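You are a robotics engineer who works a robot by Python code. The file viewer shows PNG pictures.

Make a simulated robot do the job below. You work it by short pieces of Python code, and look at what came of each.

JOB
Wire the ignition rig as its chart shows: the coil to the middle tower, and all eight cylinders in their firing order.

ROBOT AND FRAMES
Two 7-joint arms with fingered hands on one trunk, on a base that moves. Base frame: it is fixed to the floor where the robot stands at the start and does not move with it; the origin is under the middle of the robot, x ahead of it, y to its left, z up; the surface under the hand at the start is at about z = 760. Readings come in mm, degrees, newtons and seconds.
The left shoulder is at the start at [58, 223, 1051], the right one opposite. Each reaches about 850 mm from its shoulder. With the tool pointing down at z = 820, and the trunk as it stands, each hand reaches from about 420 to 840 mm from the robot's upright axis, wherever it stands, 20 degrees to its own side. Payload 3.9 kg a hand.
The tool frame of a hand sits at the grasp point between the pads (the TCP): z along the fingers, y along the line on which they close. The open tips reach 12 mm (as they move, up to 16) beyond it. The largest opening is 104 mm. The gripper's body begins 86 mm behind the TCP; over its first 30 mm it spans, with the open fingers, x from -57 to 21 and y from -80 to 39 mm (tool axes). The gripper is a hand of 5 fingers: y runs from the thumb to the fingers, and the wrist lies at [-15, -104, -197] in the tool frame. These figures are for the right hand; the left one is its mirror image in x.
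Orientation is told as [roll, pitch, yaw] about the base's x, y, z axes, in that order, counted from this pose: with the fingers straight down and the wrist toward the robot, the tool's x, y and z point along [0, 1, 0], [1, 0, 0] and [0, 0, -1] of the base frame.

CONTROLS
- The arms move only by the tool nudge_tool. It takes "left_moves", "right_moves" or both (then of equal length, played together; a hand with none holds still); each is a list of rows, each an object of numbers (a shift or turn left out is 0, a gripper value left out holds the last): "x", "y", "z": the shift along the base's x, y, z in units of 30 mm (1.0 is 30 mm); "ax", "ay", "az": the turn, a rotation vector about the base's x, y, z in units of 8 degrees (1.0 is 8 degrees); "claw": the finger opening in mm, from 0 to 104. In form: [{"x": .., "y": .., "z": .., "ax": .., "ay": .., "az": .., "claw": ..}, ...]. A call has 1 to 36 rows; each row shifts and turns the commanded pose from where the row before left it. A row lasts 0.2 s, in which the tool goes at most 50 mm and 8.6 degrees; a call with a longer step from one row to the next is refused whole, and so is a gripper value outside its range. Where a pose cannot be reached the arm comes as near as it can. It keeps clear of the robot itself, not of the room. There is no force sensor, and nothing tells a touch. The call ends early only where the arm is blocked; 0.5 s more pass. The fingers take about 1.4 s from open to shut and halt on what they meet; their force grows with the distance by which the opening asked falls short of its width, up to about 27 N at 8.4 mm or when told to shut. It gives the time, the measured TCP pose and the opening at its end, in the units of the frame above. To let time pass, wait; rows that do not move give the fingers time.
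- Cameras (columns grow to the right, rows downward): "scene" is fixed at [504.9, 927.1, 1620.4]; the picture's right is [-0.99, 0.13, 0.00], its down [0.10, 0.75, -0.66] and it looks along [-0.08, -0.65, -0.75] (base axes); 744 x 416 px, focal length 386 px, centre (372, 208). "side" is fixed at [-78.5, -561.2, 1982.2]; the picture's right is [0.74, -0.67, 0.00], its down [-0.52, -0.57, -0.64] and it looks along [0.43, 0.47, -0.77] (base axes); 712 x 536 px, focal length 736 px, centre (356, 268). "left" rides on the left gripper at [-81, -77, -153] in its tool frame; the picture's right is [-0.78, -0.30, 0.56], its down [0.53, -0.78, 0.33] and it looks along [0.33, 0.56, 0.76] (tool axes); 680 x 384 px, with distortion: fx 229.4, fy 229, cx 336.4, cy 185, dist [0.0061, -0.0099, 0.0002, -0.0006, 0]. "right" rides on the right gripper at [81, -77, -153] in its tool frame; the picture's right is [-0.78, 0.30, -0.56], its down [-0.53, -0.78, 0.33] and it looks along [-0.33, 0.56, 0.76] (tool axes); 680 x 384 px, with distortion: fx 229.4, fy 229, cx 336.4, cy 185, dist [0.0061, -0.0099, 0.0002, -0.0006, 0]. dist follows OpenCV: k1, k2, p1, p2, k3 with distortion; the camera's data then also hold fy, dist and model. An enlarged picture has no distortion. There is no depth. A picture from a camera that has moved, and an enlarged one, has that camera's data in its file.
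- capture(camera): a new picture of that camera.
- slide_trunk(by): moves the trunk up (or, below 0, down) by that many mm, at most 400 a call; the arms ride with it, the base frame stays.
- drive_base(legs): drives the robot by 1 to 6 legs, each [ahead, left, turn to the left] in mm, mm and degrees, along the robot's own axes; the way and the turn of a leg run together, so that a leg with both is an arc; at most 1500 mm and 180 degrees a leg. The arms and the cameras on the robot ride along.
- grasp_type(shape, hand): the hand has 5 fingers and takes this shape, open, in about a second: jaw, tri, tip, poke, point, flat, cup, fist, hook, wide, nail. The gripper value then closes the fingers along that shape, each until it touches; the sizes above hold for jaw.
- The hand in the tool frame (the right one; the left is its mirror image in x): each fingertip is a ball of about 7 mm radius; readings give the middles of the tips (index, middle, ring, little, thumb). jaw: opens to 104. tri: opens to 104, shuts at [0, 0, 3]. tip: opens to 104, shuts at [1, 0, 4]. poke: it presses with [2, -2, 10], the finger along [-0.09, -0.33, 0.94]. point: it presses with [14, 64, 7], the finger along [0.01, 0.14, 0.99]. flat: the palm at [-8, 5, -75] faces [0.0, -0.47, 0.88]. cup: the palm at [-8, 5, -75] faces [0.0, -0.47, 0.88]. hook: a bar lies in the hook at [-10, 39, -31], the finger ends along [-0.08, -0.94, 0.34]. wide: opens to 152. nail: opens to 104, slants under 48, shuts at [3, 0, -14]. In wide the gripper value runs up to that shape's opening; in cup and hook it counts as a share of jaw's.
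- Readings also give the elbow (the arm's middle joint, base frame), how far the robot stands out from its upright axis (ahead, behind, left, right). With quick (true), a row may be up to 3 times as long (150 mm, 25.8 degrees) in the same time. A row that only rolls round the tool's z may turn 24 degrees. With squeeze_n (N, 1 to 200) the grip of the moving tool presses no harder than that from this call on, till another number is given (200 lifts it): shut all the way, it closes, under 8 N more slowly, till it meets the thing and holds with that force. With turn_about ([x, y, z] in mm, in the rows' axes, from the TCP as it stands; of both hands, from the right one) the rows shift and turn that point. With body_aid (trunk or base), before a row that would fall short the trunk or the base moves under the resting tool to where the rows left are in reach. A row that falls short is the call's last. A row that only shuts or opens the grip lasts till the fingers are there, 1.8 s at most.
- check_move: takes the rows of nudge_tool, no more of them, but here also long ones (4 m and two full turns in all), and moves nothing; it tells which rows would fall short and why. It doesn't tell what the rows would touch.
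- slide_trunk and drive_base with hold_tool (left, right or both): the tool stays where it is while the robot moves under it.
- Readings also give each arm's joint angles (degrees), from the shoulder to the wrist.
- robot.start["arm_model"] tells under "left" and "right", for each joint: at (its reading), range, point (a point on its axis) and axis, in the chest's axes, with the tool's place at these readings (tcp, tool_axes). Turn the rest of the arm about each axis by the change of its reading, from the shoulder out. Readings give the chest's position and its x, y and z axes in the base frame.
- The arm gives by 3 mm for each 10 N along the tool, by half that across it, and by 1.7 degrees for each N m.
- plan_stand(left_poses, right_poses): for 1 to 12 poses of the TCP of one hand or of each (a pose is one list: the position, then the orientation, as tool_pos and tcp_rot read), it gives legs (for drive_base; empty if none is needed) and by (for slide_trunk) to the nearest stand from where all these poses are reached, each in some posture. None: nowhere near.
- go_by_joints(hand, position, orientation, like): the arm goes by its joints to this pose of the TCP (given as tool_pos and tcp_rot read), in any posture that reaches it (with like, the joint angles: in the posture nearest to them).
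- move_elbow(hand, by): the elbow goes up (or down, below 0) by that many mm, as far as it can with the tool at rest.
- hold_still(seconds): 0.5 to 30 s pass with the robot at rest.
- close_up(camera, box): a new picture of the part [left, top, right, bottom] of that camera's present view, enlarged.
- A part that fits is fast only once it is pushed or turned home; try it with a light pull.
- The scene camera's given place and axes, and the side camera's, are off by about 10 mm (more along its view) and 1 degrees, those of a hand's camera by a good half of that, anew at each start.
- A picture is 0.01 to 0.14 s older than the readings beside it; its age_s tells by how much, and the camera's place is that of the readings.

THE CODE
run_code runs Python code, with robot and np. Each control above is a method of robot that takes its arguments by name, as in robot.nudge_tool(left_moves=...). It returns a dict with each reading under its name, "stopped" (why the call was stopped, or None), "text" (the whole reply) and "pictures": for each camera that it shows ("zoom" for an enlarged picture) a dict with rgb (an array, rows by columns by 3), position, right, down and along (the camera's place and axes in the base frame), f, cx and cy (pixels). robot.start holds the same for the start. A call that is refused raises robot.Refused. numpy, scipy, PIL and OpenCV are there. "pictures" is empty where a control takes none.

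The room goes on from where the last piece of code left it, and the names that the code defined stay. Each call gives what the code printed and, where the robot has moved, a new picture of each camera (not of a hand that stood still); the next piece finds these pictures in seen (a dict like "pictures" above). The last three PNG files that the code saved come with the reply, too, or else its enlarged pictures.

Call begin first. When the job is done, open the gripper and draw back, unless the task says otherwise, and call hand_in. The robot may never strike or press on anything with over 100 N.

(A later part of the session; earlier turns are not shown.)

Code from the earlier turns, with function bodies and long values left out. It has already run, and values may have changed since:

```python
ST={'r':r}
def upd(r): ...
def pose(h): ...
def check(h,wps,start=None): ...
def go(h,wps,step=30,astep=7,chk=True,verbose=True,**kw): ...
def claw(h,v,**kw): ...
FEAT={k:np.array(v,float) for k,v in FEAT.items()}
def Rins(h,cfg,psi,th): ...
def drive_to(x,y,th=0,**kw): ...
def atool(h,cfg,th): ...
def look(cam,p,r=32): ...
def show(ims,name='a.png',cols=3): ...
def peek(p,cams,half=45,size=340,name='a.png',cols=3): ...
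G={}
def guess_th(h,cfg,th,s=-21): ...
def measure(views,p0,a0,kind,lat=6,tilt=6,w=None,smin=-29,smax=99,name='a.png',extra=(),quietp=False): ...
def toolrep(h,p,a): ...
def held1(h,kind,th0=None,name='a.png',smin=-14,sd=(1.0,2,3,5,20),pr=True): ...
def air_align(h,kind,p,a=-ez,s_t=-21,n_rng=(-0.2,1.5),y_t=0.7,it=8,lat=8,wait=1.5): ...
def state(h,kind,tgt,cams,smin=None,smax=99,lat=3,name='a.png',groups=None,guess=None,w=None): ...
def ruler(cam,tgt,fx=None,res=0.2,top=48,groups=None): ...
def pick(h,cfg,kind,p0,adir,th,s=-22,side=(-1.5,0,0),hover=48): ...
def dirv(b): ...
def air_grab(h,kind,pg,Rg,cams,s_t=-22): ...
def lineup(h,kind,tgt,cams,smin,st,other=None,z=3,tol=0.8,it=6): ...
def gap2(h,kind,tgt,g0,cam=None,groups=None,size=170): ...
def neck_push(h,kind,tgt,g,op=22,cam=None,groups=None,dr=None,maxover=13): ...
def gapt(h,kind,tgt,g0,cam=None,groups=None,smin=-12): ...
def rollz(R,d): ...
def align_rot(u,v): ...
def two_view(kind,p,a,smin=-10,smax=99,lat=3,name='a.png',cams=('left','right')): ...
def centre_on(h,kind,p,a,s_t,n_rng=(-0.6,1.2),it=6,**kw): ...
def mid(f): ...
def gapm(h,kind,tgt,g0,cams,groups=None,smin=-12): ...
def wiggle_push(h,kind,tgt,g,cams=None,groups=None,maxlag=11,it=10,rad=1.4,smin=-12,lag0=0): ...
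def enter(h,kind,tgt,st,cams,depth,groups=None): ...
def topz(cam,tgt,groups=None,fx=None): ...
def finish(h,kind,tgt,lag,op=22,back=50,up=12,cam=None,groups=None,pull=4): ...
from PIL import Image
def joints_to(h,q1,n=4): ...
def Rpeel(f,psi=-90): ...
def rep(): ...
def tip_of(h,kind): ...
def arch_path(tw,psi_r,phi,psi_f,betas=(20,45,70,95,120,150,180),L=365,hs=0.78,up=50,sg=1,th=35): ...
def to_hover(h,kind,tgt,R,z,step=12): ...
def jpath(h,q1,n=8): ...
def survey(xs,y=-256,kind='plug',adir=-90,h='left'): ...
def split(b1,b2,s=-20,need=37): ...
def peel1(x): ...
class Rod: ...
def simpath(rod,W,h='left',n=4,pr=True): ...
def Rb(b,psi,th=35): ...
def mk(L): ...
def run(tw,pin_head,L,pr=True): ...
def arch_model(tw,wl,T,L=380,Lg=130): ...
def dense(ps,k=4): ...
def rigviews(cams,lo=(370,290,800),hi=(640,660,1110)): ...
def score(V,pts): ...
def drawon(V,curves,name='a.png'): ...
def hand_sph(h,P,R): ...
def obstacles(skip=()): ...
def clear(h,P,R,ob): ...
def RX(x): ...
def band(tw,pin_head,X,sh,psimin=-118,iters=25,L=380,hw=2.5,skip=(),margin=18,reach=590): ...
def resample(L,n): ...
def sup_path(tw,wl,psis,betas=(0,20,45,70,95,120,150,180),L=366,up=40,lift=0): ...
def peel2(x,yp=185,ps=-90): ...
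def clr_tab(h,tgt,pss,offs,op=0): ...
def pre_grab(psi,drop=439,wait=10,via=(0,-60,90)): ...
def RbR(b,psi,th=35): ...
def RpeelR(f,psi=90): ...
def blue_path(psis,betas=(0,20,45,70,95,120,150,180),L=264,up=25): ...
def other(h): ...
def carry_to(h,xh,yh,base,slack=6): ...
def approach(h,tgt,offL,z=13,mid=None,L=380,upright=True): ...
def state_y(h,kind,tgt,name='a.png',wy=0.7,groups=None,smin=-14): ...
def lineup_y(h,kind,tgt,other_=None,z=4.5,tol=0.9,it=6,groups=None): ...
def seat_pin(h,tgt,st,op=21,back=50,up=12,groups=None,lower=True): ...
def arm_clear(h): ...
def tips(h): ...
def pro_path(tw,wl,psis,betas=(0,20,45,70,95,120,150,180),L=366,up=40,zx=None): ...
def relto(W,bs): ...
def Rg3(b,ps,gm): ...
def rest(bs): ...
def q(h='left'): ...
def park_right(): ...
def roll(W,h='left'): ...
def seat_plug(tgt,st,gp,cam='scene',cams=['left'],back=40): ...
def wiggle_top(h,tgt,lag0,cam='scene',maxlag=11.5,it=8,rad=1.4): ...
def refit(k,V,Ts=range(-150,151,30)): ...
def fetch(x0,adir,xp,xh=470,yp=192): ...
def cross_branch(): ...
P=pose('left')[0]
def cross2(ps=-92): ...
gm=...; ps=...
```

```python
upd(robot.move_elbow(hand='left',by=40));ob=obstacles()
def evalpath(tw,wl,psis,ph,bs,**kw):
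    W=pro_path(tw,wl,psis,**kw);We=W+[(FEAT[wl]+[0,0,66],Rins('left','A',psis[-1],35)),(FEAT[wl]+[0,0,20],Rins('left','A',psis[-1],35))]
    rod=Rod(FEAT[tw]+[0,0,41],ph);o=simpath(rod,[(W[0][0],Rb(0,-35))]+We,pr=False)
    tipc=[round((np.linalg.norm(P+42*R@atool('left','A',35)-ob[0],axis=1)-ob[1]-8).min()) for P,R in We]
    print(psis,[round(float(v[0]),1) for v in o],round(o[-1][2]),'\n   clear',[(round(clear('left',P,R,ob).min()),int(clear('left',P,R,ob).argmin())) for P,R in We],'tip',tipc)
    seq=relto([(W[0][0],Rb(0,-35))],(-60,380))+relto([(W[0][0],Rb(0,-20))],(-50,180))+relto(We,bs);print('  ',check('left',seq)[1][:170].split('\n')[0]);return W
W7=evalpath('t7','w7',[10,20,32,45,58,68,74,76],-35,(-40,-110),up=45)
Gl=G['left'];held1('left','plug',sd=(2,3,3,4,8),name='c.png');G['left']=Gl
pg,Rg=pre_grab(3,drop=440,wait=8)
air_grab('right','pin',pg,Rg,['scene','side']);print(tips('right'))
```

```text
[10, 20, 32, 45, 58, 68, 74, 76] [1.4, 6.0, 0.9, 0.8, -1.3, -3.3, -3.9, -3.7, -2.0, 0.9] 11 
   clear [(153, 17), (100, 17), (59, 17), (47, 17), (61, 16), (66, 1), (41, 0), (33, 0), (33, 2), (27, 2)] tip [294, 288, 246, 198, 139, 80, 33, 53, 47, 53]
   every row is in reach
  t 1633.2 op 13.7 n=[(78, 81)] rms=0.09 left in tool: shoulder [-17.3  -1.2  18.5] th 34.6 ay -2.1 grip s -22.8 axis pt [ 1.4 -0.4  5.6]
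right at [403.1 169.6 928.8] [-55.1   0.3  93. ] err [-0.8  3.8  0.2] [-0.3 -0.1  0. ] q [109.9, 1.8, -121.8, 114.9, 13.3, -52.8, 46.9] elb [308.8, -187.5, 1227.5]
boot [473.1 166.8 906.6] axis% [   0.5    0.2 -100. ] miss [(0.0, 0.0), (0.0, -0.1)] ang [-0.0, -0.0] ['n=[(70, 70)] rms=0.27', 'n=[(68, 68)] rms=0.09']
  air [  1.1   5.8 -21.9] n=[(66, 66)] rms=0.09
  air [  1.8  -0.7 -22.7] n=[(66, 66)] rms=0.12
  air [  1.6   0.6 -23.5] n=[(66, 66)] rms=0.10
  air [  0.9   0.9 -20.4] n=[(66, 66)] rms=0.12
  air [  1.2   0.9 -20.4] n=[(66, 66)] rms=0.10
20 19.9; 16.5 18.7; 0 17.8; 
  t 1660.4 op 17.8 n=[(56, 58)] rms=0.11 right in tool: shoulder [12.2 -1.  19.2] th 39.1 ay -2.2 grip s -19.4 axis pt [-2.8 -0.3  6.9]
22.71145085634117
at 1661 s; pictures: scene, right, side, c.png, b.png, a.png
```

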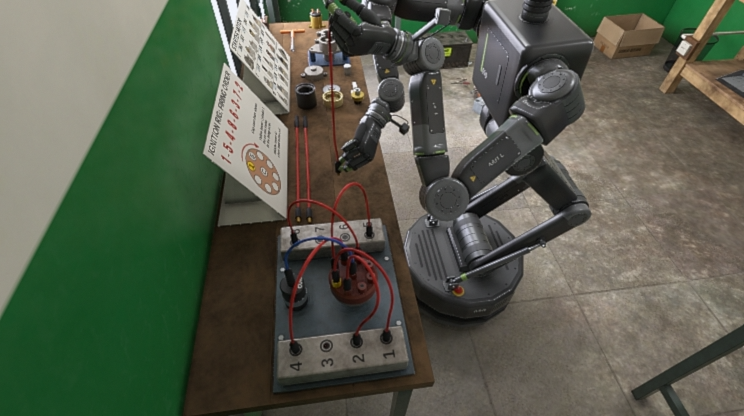

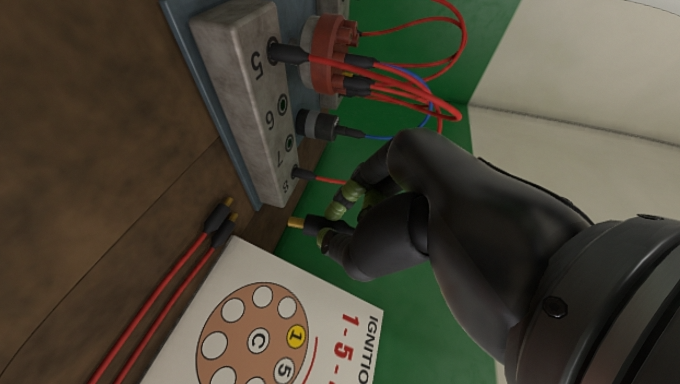

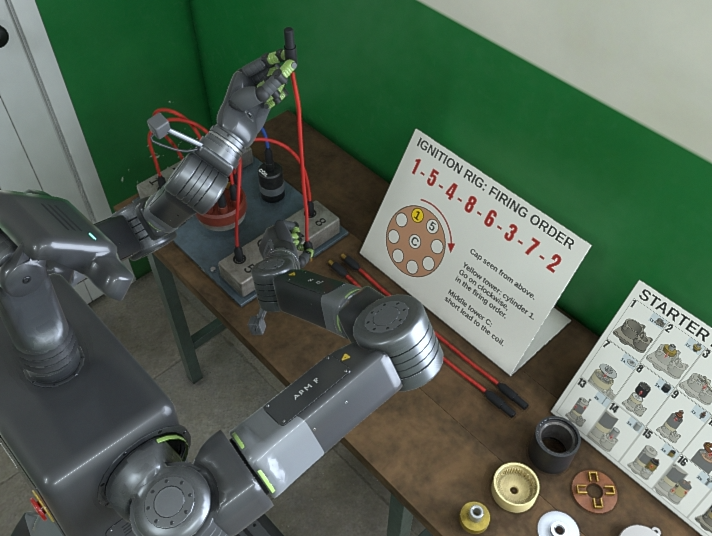

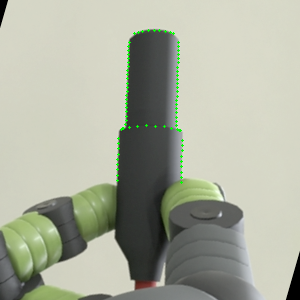

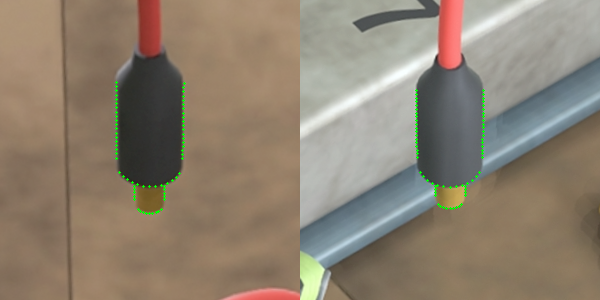

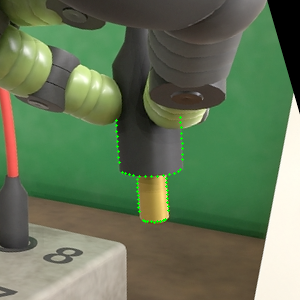

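```python
def regrab(h='right',n_rng=(-1.3,0.4)):
    claw(h,30);upd(robot.hold_still(seconds=4));P,R=pose(h);p=P+R@guess_th(h,'A',35,-21)[0]
    ok,p,a=air_align(h,'pin',p,s_t=-22,it=10,lat=4,n_rng=n_rng);assert ok
    for op in [20,16.5,0]: print(op,claw(h,op),end='; ')
    print();held1(h,'pin',sd=(1,2,3,4,8));print(tips(h),ST['r'][h+'_fingertips'])
regrab()
```

```text
air [  1.2   0.5 -20.3] n=[(66, 66)] rms=0.10
  air [ -0.2   1.5 -23.8] n=[(66, 66)] rms=0.08
  air [ -0.1   1.5 -23.8] n=[(66, 66)] rms=0.08
20 19.4; 16.5 15.0; 0 14.6; 
  t 1672.3 op 14.6 n=[(57, 58)] rms=0.09 right in tool: shoulder [19.2  2.  16.3] th 40.0 ay 0.5 grip s -23.0 axis pt [1.6 1.8 1.6]
25.512741914580644 [[0.8, 14.8, 3.3], [-8.9, -2.6, -57.8], [-24.6, -4.0, -65.1], [-36.8, -6.1, -69.8], [0.7, -10.7, 2.5]]
at 1672 s; pictures: scene, side, a.png
```

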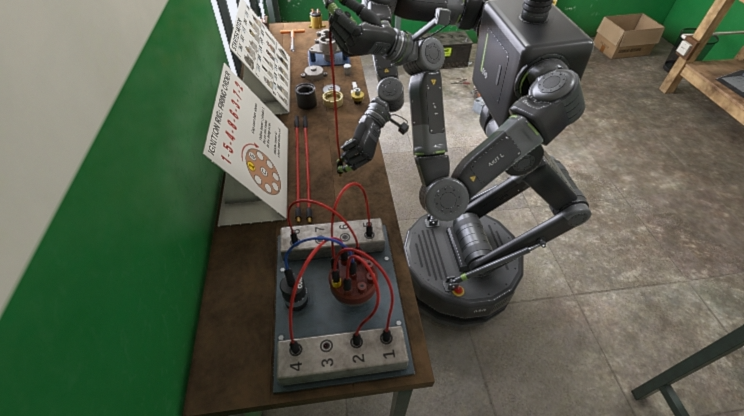

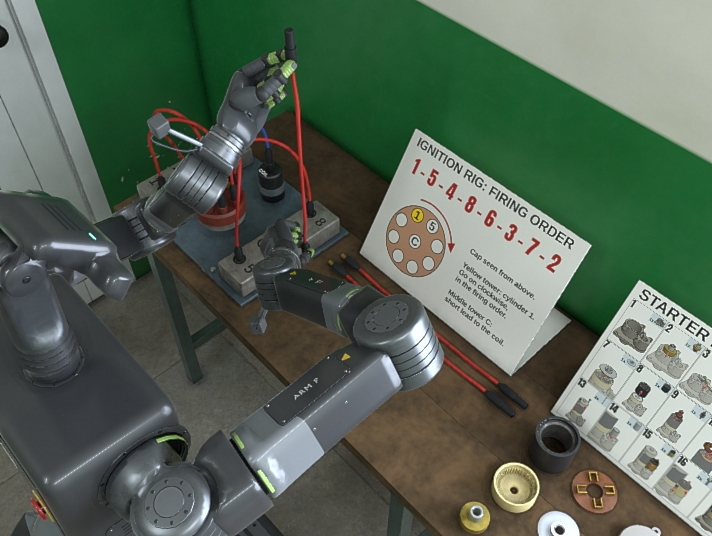

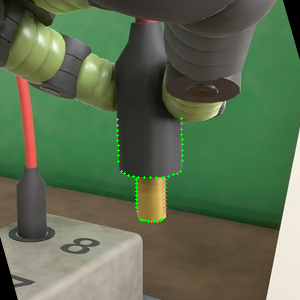

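```python
carry_to('right',370,497,(-75,395))
approach('right','t7',(-20,-15),mid=[(-30,-3,6)],upright=False)
peek(FEAT['t7']+[0,0,20],['right','scene','side'],half=50,name='b.png')
st=state('right','pin','t7',['right','scene'],smin=[-14,-29])
```

```text
base [-134.9, 29.4, 0.1] L [368.6, 169.9, 1338.7] R [371.4, 168.8, 930.4] out [526.0, 385.0, 398.0, 309.0] t 1675.4
base [-138.2, 352.4, -0.2] L [367.8, 491.8, 1339.1] R [370.2, 489.8, 930.6] out [526.0, 385.0, 399.0, 308.0] t 1678.2
base [-74.2, 394.4, -0.3] L [366.7, 488.9, 1338.8] R [367.8, 489.0, 929.5] out [463.0, 385.0, 356.0, 354.0] t 1680.8
t 1680.8 base [-74.2, 394.4, -0.3] chest [-89.3, 393.8, 1152.9] [-267.0, 125.0]
  left [366.7, 488.9, 1338.8] [-125.3, -0.1, 55.0] op 11.1 q [57.9, 12.2, -39.7, 136.9, -36.0, -83.3, 146.5] elb [222.0, 671.2, 975.3]
  right [367.8, 489.0, 929.5] [-54.7, -0.2, 92.4] op 14.6 q [102.3, 13.7, -117.1, 119.5, 11.0, -52.7, 36.3] elb [269.4, 108.5, 1192.5]
left [430.7, 484.1, 1331.6] [-125.3, -0.1, 55.0] op 11.1 q [57.4, 13.1, -38.6, 125.2, -36.6, -72.7, 153.8] elb [221.8, 677.7, 973.1]
right [450.6, 497.0, 922.4] [-54.7, -0.2, 92.4] op 14.5 q [101.9, 12.3, -118.0, 102.9, 13.0, -37.5, 33.2] elb [271.1, 119.2, 1188.3]
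boot [453.7 498.4 899.3] axis% [   1.7   -2.2 -100. ] miss [(-0.0, 0.0), (-0.0, -0.1)] ang [0.0, 0.0] ['n=[(55, 58)] rms=0.13', 'n=[(50, 60)] rms=0.10']
  tip-hole [-0.96, -1.72, 14.41] shoulder-hole [-1.2, -1.4, 29.4] tilt [1.0, -1.2] | th 36.2 ay -1.4 s -21.0 axpt [0.4 2.6 3. ] op 14.5 holes [4, 99]
at 1685 s; pictures: scene, right, left, side, b.png, a.png
```

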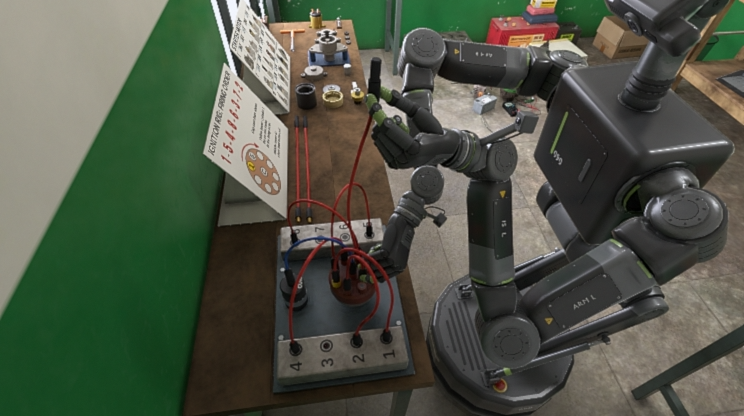

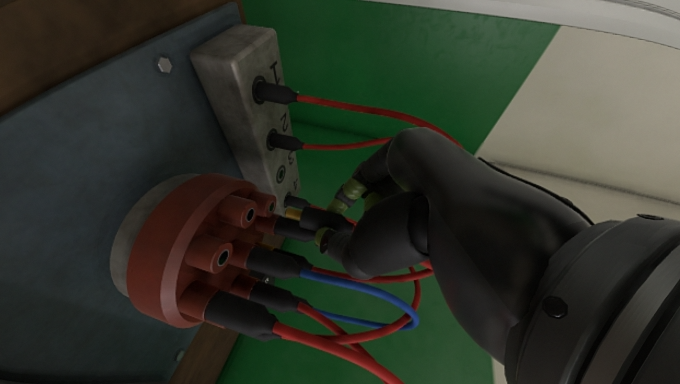

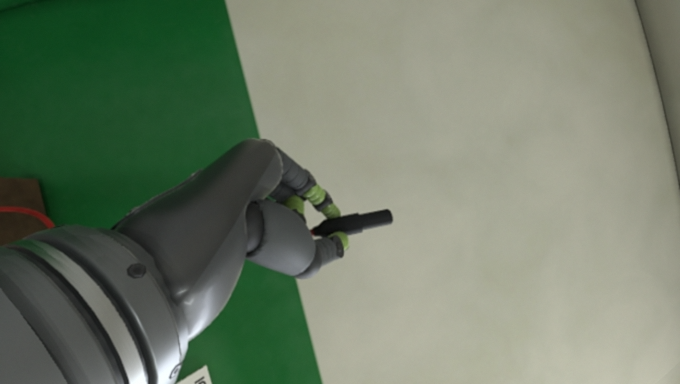

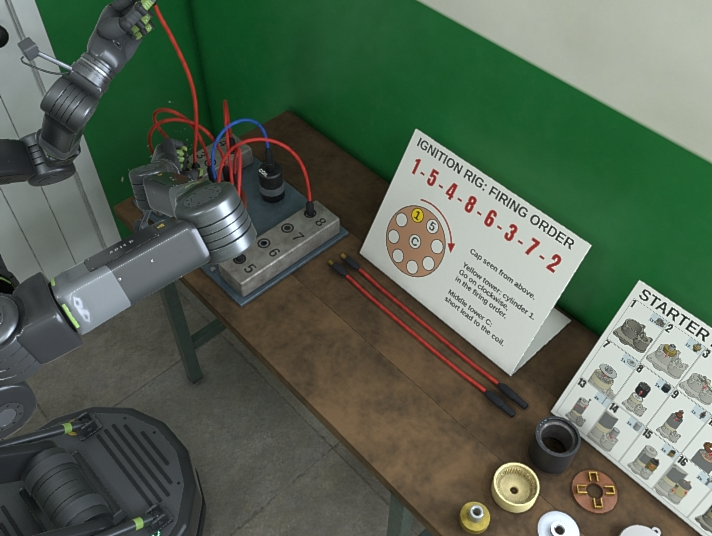

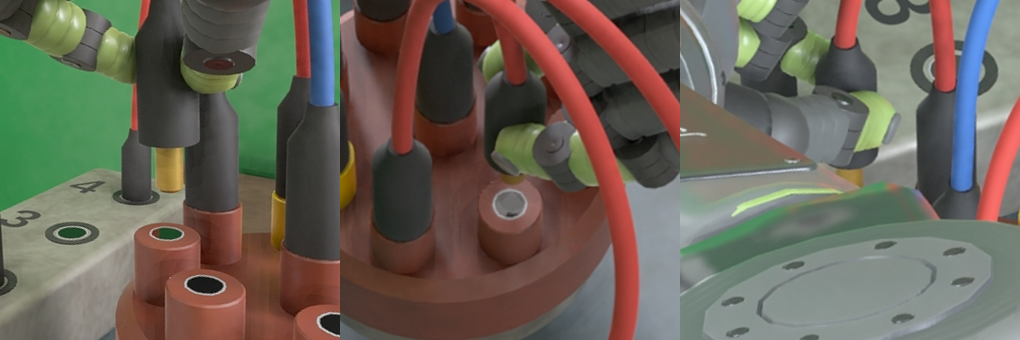

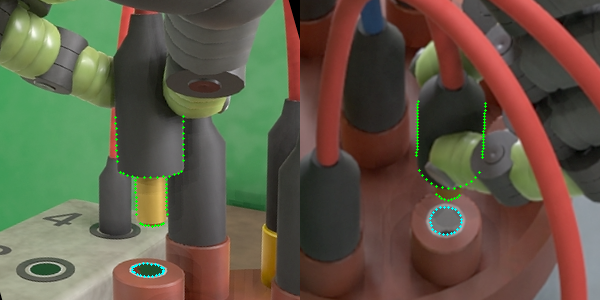

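```python
cams=['right','scene'];sm=[-14,-29]
st=lineup('right','pin','t7',cams,sm,st,other=[0,0,-6],z=4.5,tol=0.9)
s1=state_y('right','pin','t7',name=None)
if np.linalg.norm((s1[2]-st[2])[:2])<2.5: g,lag=seat_pin('right','t7',st)
def lgrip(name='c.png',cams=('left','scene')):
    P,R=pose('left');p0=P+R@G['left'][0]
    p,a,f=measure([look(c,p0,40) for c in cams],p0,R@G['left'][1],'plug',lat=6,smin=[-12]*len(cams),name=name);toolrep('left',p,a);print(tips('left'),ST['r']['left_fingertips'])
lgrip()
```

```text
boot [455.5 499.9 890.3] axis% [  -0.4    1.2 -100. ] miss [(0.0, -0.0), (0.0, 0.3)] ang [-0.0, -0.0] ['n=[(56, 58)] rms=0.11', 'n=[(46, 60)] rms=0.16']
  tip-hole [0.51, 0.24, 5.42] shoulder-hole [0.6, 0.1, 20.4] tilt [-0.3, 0.7] | th 36.2 ay -0.7 s -22.3 axpt [0.3 0.9 3.2] op 14.5 holes [4, 99]
   n=[(58, 58)] rms=0.11 x=[ 0.   0.6 -0.1 -0.1 -1.2]
  tip-hole [0.61, 0.23, 5.54] shoulder-hole [0.4, -0.1, 20.5] tilt [0.8, 1.1] | th 37.3 ay -0.3 s -22.1 axpt [0.6 0.6 2.7] op 14.5 holes [4]
    tips mid y 1.7 depth shift 1.8 -> tip-hole [2.2, 1.0, 5.1] axpt [-0.4  1.3  4. ]
  entered: gap 13.4 lat [-0.  0.] tilt [ 0.  -0.1] n=[(37, 37)] rms=0.13 holes 4 gaps [13.4]
  gap 7.85 tilt [-0.3, 0.5] lag 0.8 slip -1.3 wig 0 n=[(31, 33)] rms=0.09 holes 4 gaps [7.9]
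  gap 5.76 tilt [0.6, -1.2] lag 2.8 slip -0.4 wig 0 n=[(29, 29)] rms=0.08 holes 3 gaps [5.8]
  gap 4.73 tilt [0.7, -1.3] lag 5.0 slip 1.3 wig 0 n=[(29, 29)] rms=0.08 holes 3 gaps [4.7]
  gap -0.51 tilt [0.2, -0.3] lag 6.3 slip -0.2 wig 1 n=[(29, 29)] rms=0.09 holes 3 gaps [-0.5]
  pressed top None [454.7 498.  891.7]
  pulled top 41.1 [453.4 498.1 893.4]
  free top None
t 1702.3 base [-74.2, 394.4, -0.3] chest [-87.4, 395.3, 1150.2] [-267.0, 125.0]
  left [431.9, 483.4, 1308.9] [-125.3, 0.0, 55.0] op 12.9 q [53.1, 12.9, -38.7, 125.6, -39.9, -70.1, 155.0] elb [209.1, 679.2, 954.8]
  right [404.8, 492.3, 905.1] [-53.6, -1.6, 92.3] op 22.8 q [97.9, 14.2, -117.0, 111.2, 8.3, -45.3, 35.3] elb [270.4, 107.4, 1166.6]
boot [ 434.   478.7 1332.3] axis% [ 2.4 -3.9 99.9] miss [(0.0, -0.1), (-0.0, 0.1)] ang [0.0, 0.0] ['n=[(75, 79)] rms=0.11', 'n=[(78, 81)] rms=0.21']
left in tool: shoulder [-16.6  -2.7  17.2] th 37.7 ay -1.0 grip s -21.5 axis pt [ 0.4 -2.3  4. ]
26.54411422519124 [[-0.1, 11.8, 3.3], [8.0, -1.9, -59.5], [24.7, -3.8, -65.8], [37.0, -4.8, -71.0], [-0.4, -14.7, 1.8]]
at 1702 s; pictures: scene, right, left, side, b.png, a.png, c.png
```

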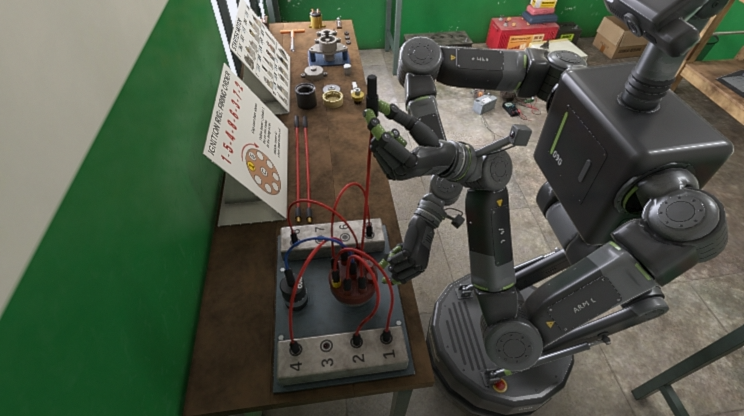

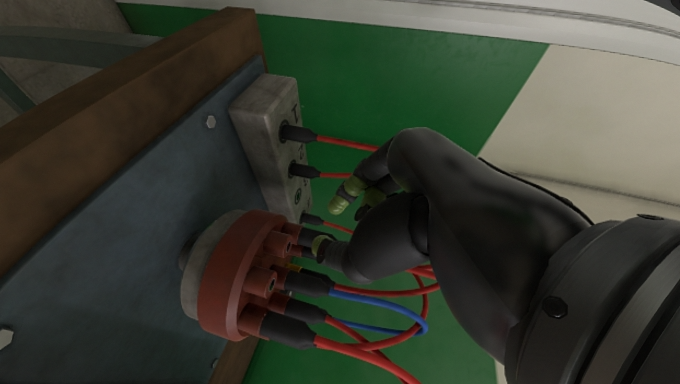

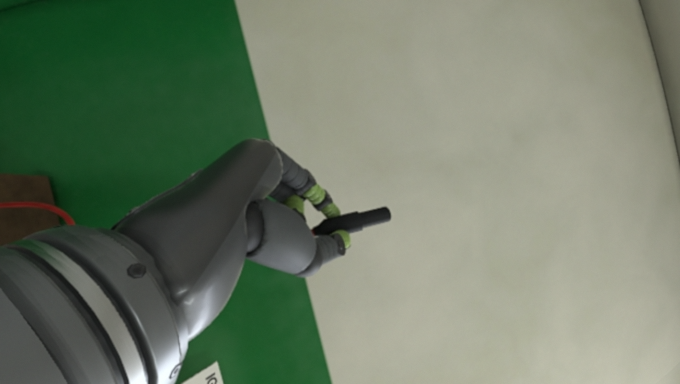

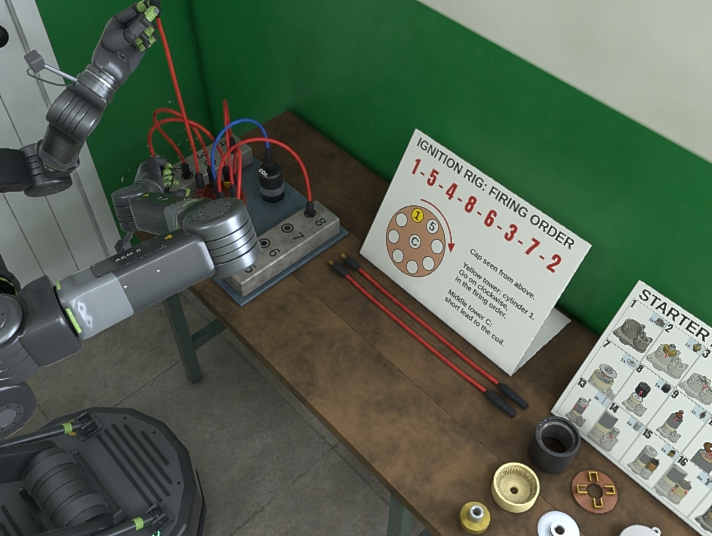

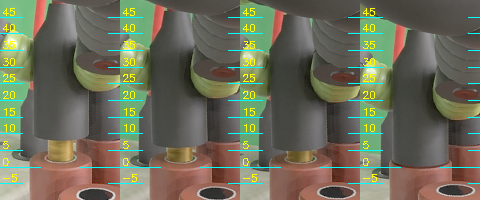

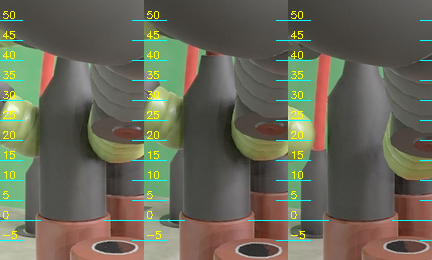

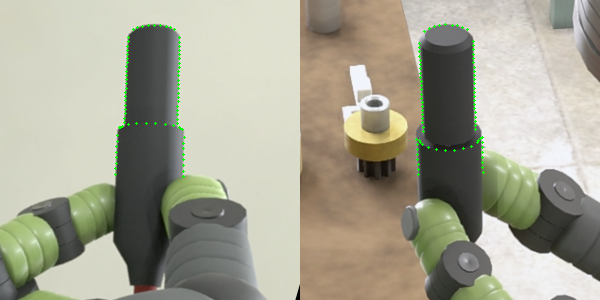

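```python
park_right()
P0=W7[0][0]+[0,-5,4]
go('left',[(P0,Rb(0,-30))],step=6)
drive_to(-55,200,hold_tool='left');go('left',[(P0,Rb(0,-10))],astep=3)
drive_to(-40,-100,hold_tool='left');rep();print(arm_clear('left'))
ok,t=check('left',W7[1:]+[(FEAT['w7']+[0,0,12],Rins('left','A',76,35))]);print(t[:200])
if ok:
    roll(W7[1:]);held1('left','plug',sd=(2,3,3,6,8),name='c.png')
```

```text
right at [ 416.   151.5 1134.2] [-55.1  -0.2 125.2] err [ 0.2  2.1 -0.8] [0.2 0.  0.2] q [134.1, 66.7, -123.2, 94.4, -18.8, 60.8, 44.7] elb [67.2, -122.1, 1236.2]
left at [ 453.3  497.3 1298.1] [-125.1   -0.    60.1] err [-1.7  2.5 -1.3] [-0.  -0.1  0.1] q [51.8, 12.9, -37.8, 121.3, -44.6, -68.9, 156.8] elb [202.4, 677.6, 952.3]
base [-58.5, 200.8, 0.1] L [453.4, 501.0, 1297.8] R [435.3, -41.2, 1136.4] out [529.0, 386.0, 524.0, 589.0] t 1714.7
left at [ 454.4  493.9 1300.4] [-124.8   -0.4   79.9] err [-0.6 -0.9  1. ] [ 0.4  0.1 -0.1] q [42.4, 25.0, -16.8, 127.5, -42.3, -67.1, 149.6] elb [172.3, 557.7, 929.7]
base [-40.8, -97.2, -0.2] L [454.7, 497.2, 1300.9] R [452.4, -339.2, 1136.4] out [518.0, 385.0, 651.0, 589.0] t 1723.0
t 1723.0 base [-40.8, -97.2, -0.2] chest [-50.6, -98.3, 1153.1] [-267.0, 124.0]
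  left [454.7, 497.2, 1300.9] [-124.9, -0.4, 80.1] op 12.3 q [19.1, 54.5, 23.4, 103.8, -11.8, -28.8, 162.9] elb [55.8, 394.9, 980.8]
  right [452.4, -339.2, 1136.4] [-55.1, 0.0, 125.3] op 22.8 q [134.0, 66.7, -123.2, 94.4, -18.8, 60.7, 44.6] elb [105.1, -615.8, 1237.6]
193
every row is in reach
left fingertips at the last pose, as now bent (base frame): [[555.0, 320.0, 823.0], [530.0, 278.0, 867.0], [529.0, 283.0, 885.0], [529.0, 285.0, 897.0], [528.0, 325.0, 824.0]]
   [480.4, 442.4, 1288.7] [ 37.2  21.1  22.5 102.5 -61.2 -21.7 141.7] [171.7, 251.4, 912.1] arm clear 97
   [512.5, 385.4, 1255.2] [  33.    21.2   16.6   99.8 -101.3  -17.6  157.6] [153.5, 248.7, 899.6] arm clear 57
   [542.8, 335.5, 1204.8] [  29.1   18.5   13.8  101.8 -108.4  -11.   135.8] [140.6, 229.8, 882.5] arm clear 45
   [560.4, 305.6, 1142.6] [  31.4   -2.5   25.3  106.1 -130.9   11.8  116.2] [157.0, 119.5, 871.4] arm clear 63
   [571.1, 292.4, 1072.7] [  33.1  -14.5   29.4  108.6 -163.6   24.6  115.2] [161.3, 54.0, 883.1] arm clear 88
NOT OK left hand would fall short: row 1 (row 1: the arm would meet the robot's body; short by 77.0 mm and 31.0 degrees; another posture of the arm reaches the last pose; with body_aid the robot looks for a place from which the rows are in reach)
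left fingertips at the last pose, as now bent (base frame): [[574.0, 295.0, 998.0], [529.0, 260.0, 1030.0], [520.0, 267.0, 1045.0], [514.0, 272.0, 1055.0], [551.0, 300.0, 986.0]]
Traceback (most recent call last):
  File "code201", line 8, in <module>
    roll(W7[1:]);held1('left','plug',sd=(2,3,3,6,8),name='c.png')
    ~~~~^^^^^^^^
  File "code188", line 3, in roll
    go(h,[w],step=16,astep=5,verbose=False);c=arm_clear(h);print('  ',ST['r'][h+'_tool_pos'],q(h),ST['r'][h+'_elbow'],'arm clear',c)
    ~~^^^^^^^^^^^^^^^^^^^^^^^^^^^^^^^^^^^^^
  File "code8", line 22, in go
    print('NOT OK',t);raise RuntimeError('unreachable')
                      ^^^^^^^^^^^^^^^^^^^^^^^^^^^^^^^^^
RuntimeError: unreachable
at 1732 s; pictures: scene, right, left, side
```

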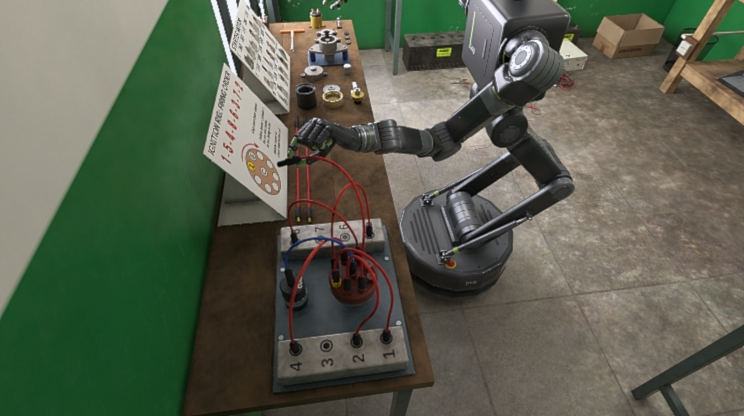

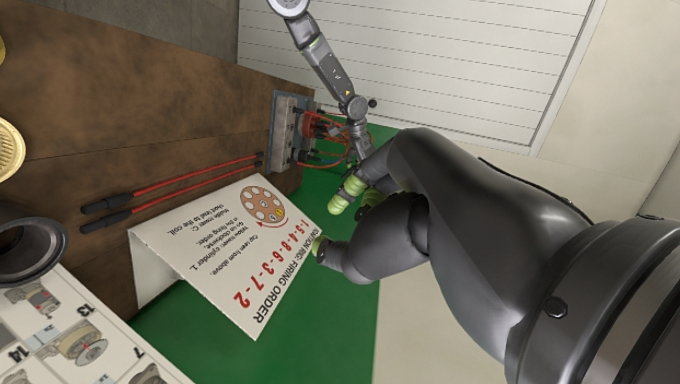

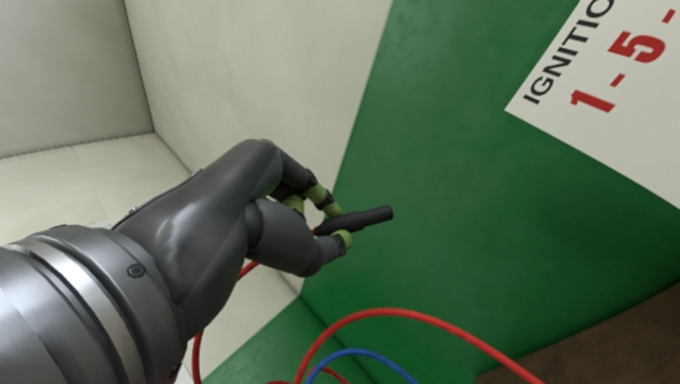

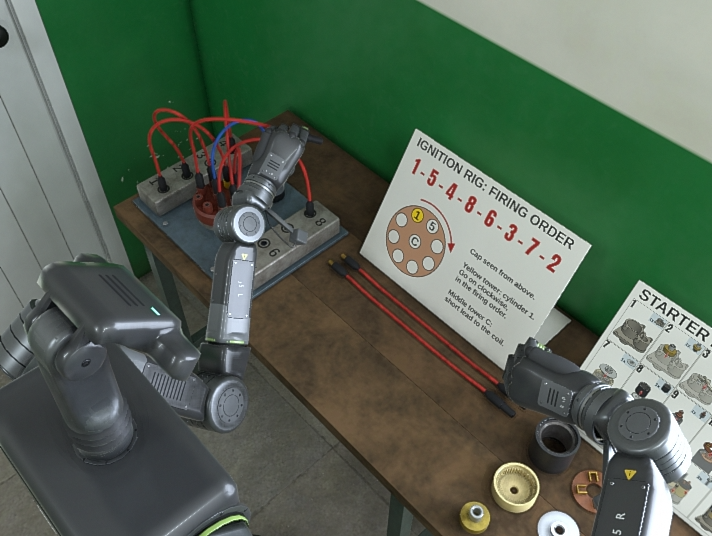

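```python
roll([W7[4],W7[3]])
if q()[5]>-5 or ST['r']['left_elbow'][1]<180: roll([W7[2]])
print(q(),ST['r']['left_elbow'])
```

```text
[559.4, 306.2, 1141.3] [  29.8    1.    22.1  106.6 -147.     9.7  135.1] [147.7, 138.7, 866.8] arm clear 65
   [541.3, 336.0, 1206.7] [  30.6   13.4   17.7  102.  -126.1   -6.6  149.2] [148.7, 208.3, 875.3] arm clear 46
[  30.6   13.4   17.7  102.  -126.1   -6.6  149.2] [148.7, 208.3, 875.3]
at 1736 s; pictures: scene, left, side
```

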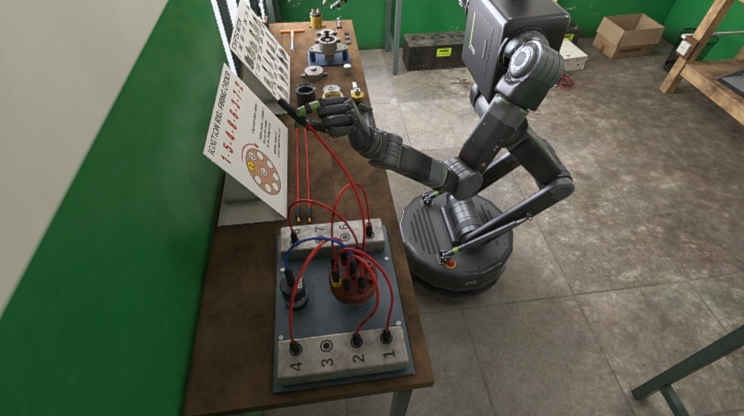

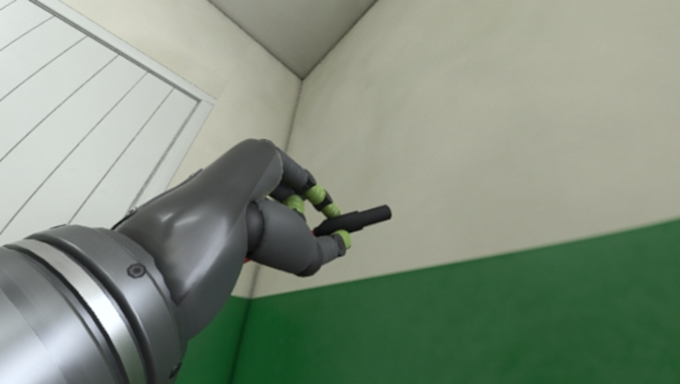

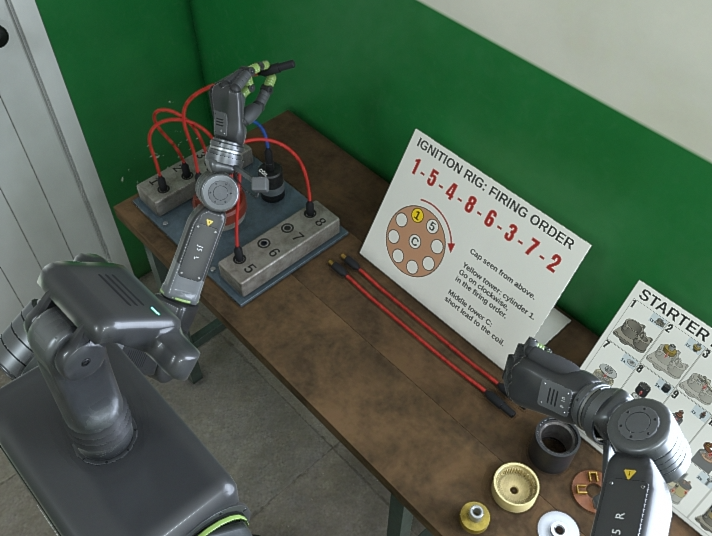

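```python
for i in range(3):
    upd(robot.move_elbow(hand='left',by=35));print(q(),ST['r']['left_elbow'],arm_clear('left'))
    if q()[5]<-32: break
ok,t=check('left',W7[4:]+[(FEAT['w7']+[0,0,12],Rins('left','A',76,35))]);print(t[:100])
if ok and q()[5]<-25:
    roll(W7[4:]);held1('left','plug',sd=(2,3,3,6,8),name='c.png')
```

```text
[ 27.2  32.8   1.3 102.  -88.8 -27.2 127.1] [115.3, 300.7, 907.1] 46
[ 28.2  44.   -9.3 102.  -81.5 -39.3 129. ] [105.9, 349.8, 941.1] 48
every row is in reach
left fingertips at the last pose, as now bent (base frame): [[557.0, 319.0, 82
   [564.4, 304.5, 1141.4] [ 28.3  44.8 -17.1 105.8 -63.7 -41.3  89.1] [105.9, 353.3, 948.3] arm clear 65
   [566.8, 291.5, 1072.2] [ 32.5  48.5 -28.1 109.6 -39.6 -53.   54.4] [113.5, 365.5, 962.2] arm clear 92
   [564.4, 295.2, 998.1] [ 40.4  49.4 -38.3 107.9 -16.8 -67.   26.3] [130.5, 368.0, 981.6] arm clear 98
   [542.2, 322.2, 937.0] [ 48.   48.9 -43.2 101.    5.2 -79.7   1.5] [155.3, 362.9, 1003.2] arm clear 83
  t 1746.0 op 12.9 n=[(80, 81)] rms=0.12 left in tool: shoulder [-17.3  -0.9  18.7] th 32.4 ay -4.2 grip s -22.7 axis pt [1.9 0.8 6.6]
at 1746 s; pictures: scene, left, side, c.png
```

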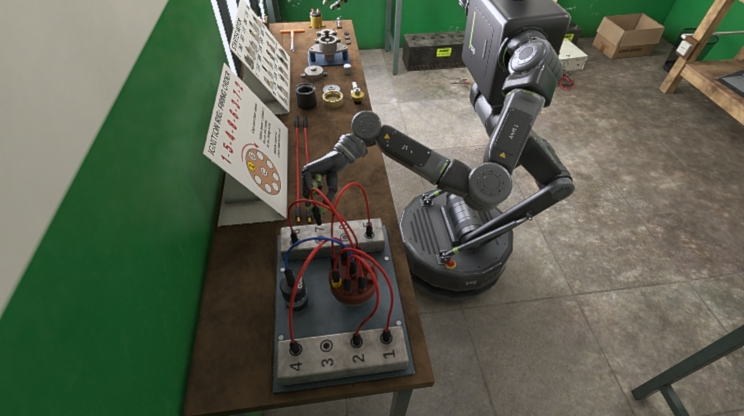

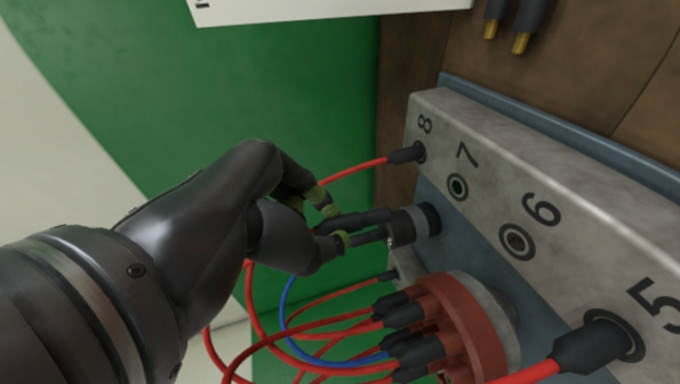

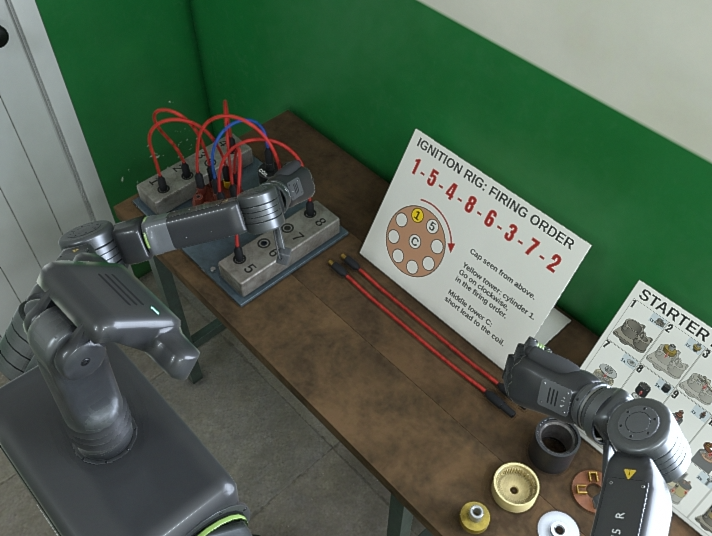

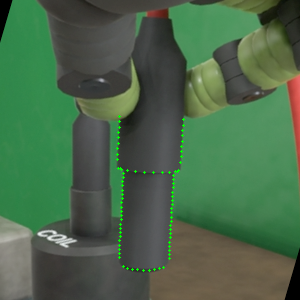

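```python
to_hover('left','plug','w7',Rins('left','A',74,34),16);print('arm',arm_clear('left'))
peek(FEAT['w7']+[0,0,35],['left','scene','right'],half=50,name='c.png')
cams=['left','scene'];sm=[-12,-8]
st=state('left','plug','w7',cams,smin=sm,name='b.png')
```

```text
left at [543.5 314.6 882.9] [ 55.9   0.1 -15.9] err [-1.2 -0.2 -0.2] [-0.1  0.1  0.1] q [42.9, 47.2, -45.4, 98.0, -0.6, -73.4, 5.5] elb [148.1, 354.7, 982.1]
arm 71
boot [544.2 317.2 857.9] axis% [ -6.2   0.6 -99.8] miss [(-0.0, 0.0), (-0.0, -0.6)] ang [-0.0, -0.0] ['n=[(76, 79)] rms=0.12', 'n=[(57, 63)] rms=0.21']
  tip-hole [-0.79, -3.06, 15.86] shoulder-hole [0.9, -3.2, 43.5] tilt [-3.6, 0.4] | th 33.5 ay -3.4 s -22.6 axpt [0.9 0.3 4.9] op 13.0 holes [2, 99]
at 1749 s; pictures: scene, left, side, c.png, b.png
```

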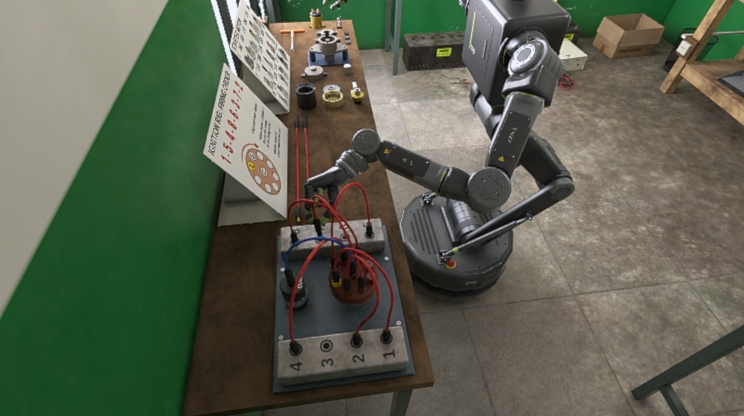

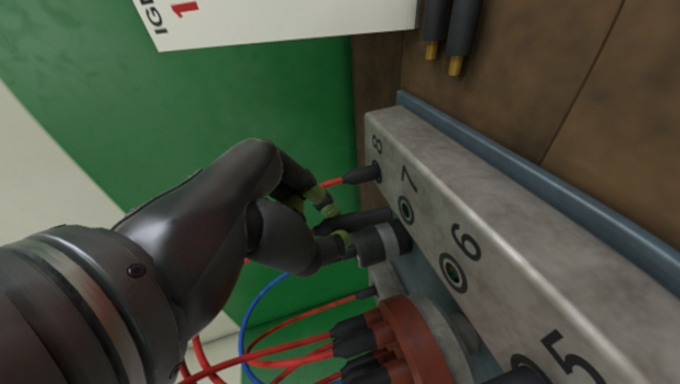

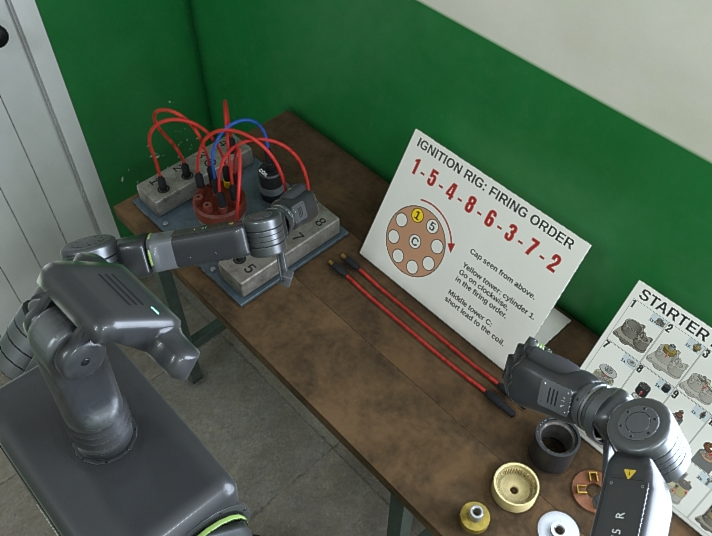

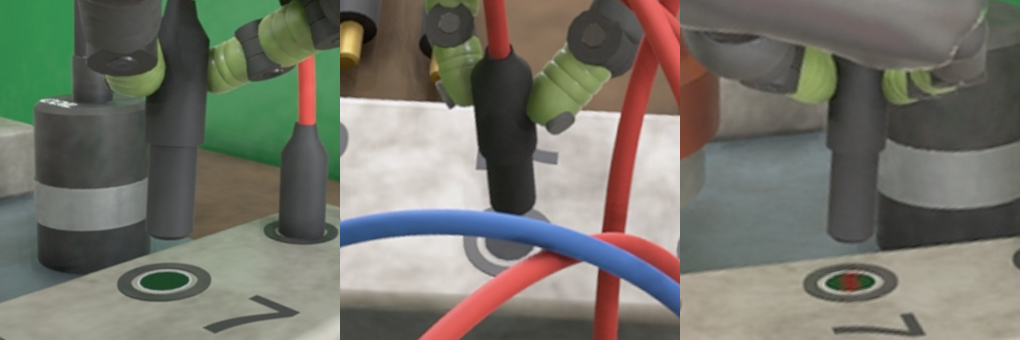

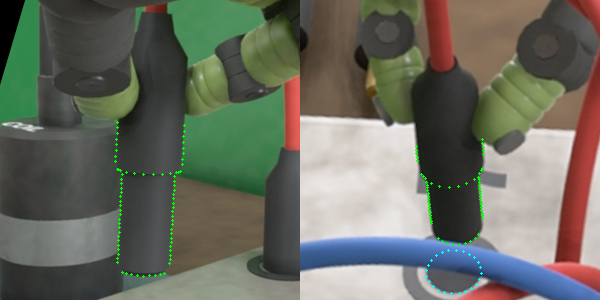

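```python
st=lineup('left','plug','w7',cams,sm,st,z=4.5,tol=0.9);Image.open('a.png').save('c.png')
gp=[['w6']]
g=enter('left','plug','w7',st,['left'],7,groups=gp)
g,lag=wiggle_push('left','plug','w7',g,['left'],groups=gp,it=14);Image.open('a.png').save('b.png')
t=topz('scene','w7');print('top',t,topz('right','w7'))
show([ruler(c,'w7',res=0.2,top=55,groups=gp if c=='left' else None) for c in('left','scene','right')])
```

```text
boot [544.2 319.3 846.5] axis% [  4.2  -1.  -99.9] miss [(-0.0, 0.0), (-0.0, -0.9)] ang [-0.0, -0.0] ['n=[(76, 79)] rms=0.14', 'n=[(48, 63)] rms=0.23']
  tip-hole [2.15, -1.42, 4.36] shoulder-hole [1.0, -1.2, 32.0] tilt [2.4, -0.5] | th 33.7 ay -1.2 s -22.2 axpt [ 1.  -0.6  5. ] op 12.9 holes [2, 99]
boot [542.3 321.  847.1] axis% [  -0.9    0.  -100. ] miss [(-0.0, 0.0), (-0.0, -0.5)] ang [0.0, 0.0] ['n=[(75, 79)] rms=0.15', 'n=[(46, 63)] rms=0.15']
  tip-hole [-1.21, 0.57, 4.96] shoulder-hole [-1.0, 0.6, 32.7] tilt [-0.5, 0.0] | th 33.9 ay -1.5 s -21.9 axpt [0.8 0.4 4.7] op 12.4 holes [2, 99]
boot [543.6 320.6 846.4] axis% [  -1.7   -0.6 -100. ] miss [(-0.0, 0.1), (-0.1, -1.8)] ang [0.0, 0.0] ['n=[(78, 79)] rms=0.15', 'n=[(43, 63)] rms=0.28']
  tip-hole [-0.11, -0.04, 4.3] shoulder-hole [0.4, 0.1, 32.0] tilt [-1.0, -0.4] | th 33.4 ay -1.8 s -21.6 axpt [ 0.1 -0.2  3.6] op 12.4 holes [2, 99]
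  entered: gap 21.2 lat [ 0.2 -0.2] tilt [-0.6  0.5] n=[(53, 54)] rms=0.11 holes 1 gaps [21.2]
  gap 18.38 tilt [-1.5, 1.3] lag 0.8 slip 1.3 wig 0 n=[(48, 48)] rms=0.13 holes 1 gaps [18.4]
  gap 17.11 tilt [-0.7, 0.6] lag 4.1 slip 1.8 wig 0 n=[(46, 46)] rms=0.13 holes 1 gaps [17.1]
  gap 11.58 tilt [-0.5, 0.4] lag 3.7 slip 1.6 wig 1 n=[(37, 38)] rms=0.13 holes 1 gaps [11.6]
  gap 10.12 tilt [-0.5, 0.4] lag 6.5 slip 2.4 wig 0 n=[(34, 34)] rms=0.12 holes 1 gaps [10.1]
  gap 9.21 tilt [-0.2, 0.2] lag 9.4 slip 3.1 wig 1 n=[(32, 32)] rms=0.08 holes 1 gaps [9.2]
  gap 5.24 tilt [0.5, -0.4] lag 7.5 slip 2.6 wig 1 n=[(28, 28)] rms=0.12 holes 1 gaps [5.2]
  gap -1.62 tilt [-0.5, 0.5] lag 8.2 slip -1.5 wig 0 n=[(26, 28)] rms=0.20 holes 1 gaps [-1.6]
top 42.8 None
at 1765 s; pictures: scene, left, side, c.png, b.png, a.png
```

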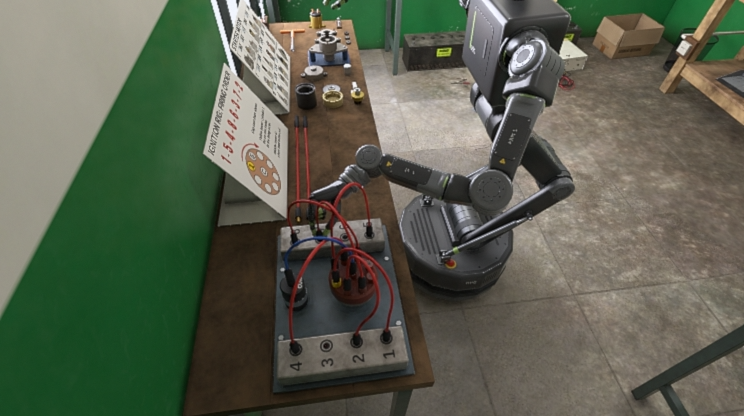

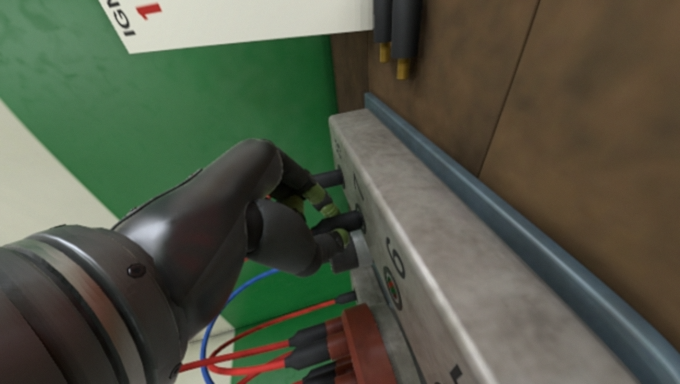

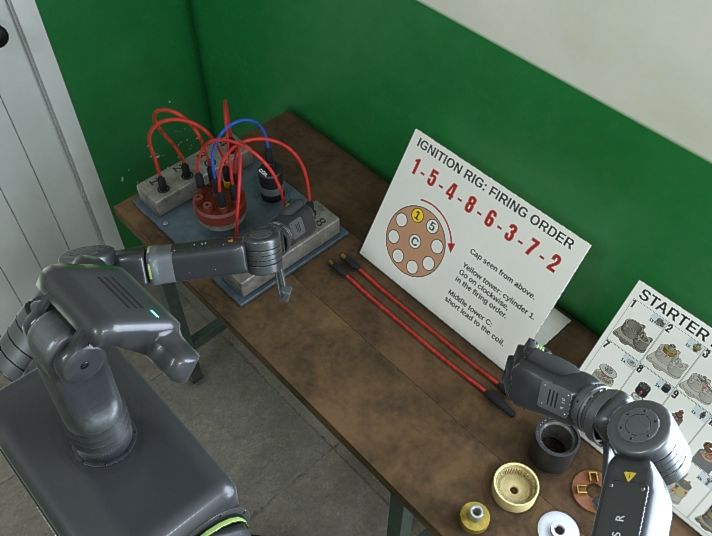

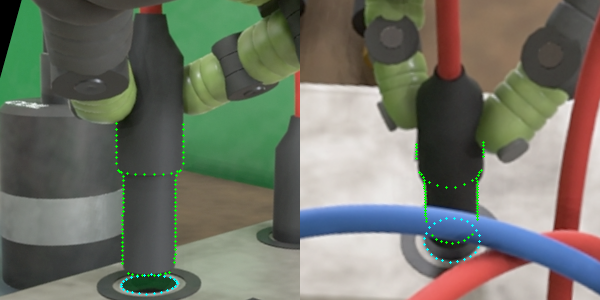

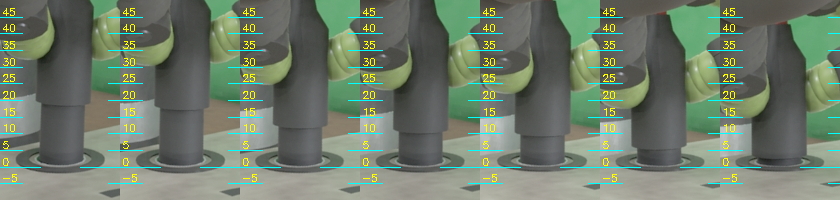

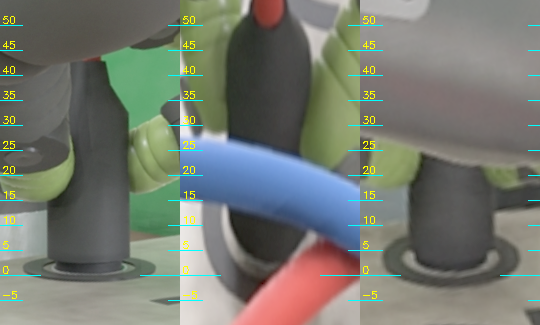

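```python
ims=[]
for i in range(3):
    t,lag=wiggle_top('left','w7',lag,it=1);ims.append(ruler('left','w7',res=0.2,top=55,groups=gp))
show(ims)
```

```text
top 40.5 lag 9.3 z 837.1
  top 40.9 lag 11.6 z 837.2
  top 41.3 lag 10.7 z 836.3
at 1770 s; pictures: scene, left, side, a.png
```

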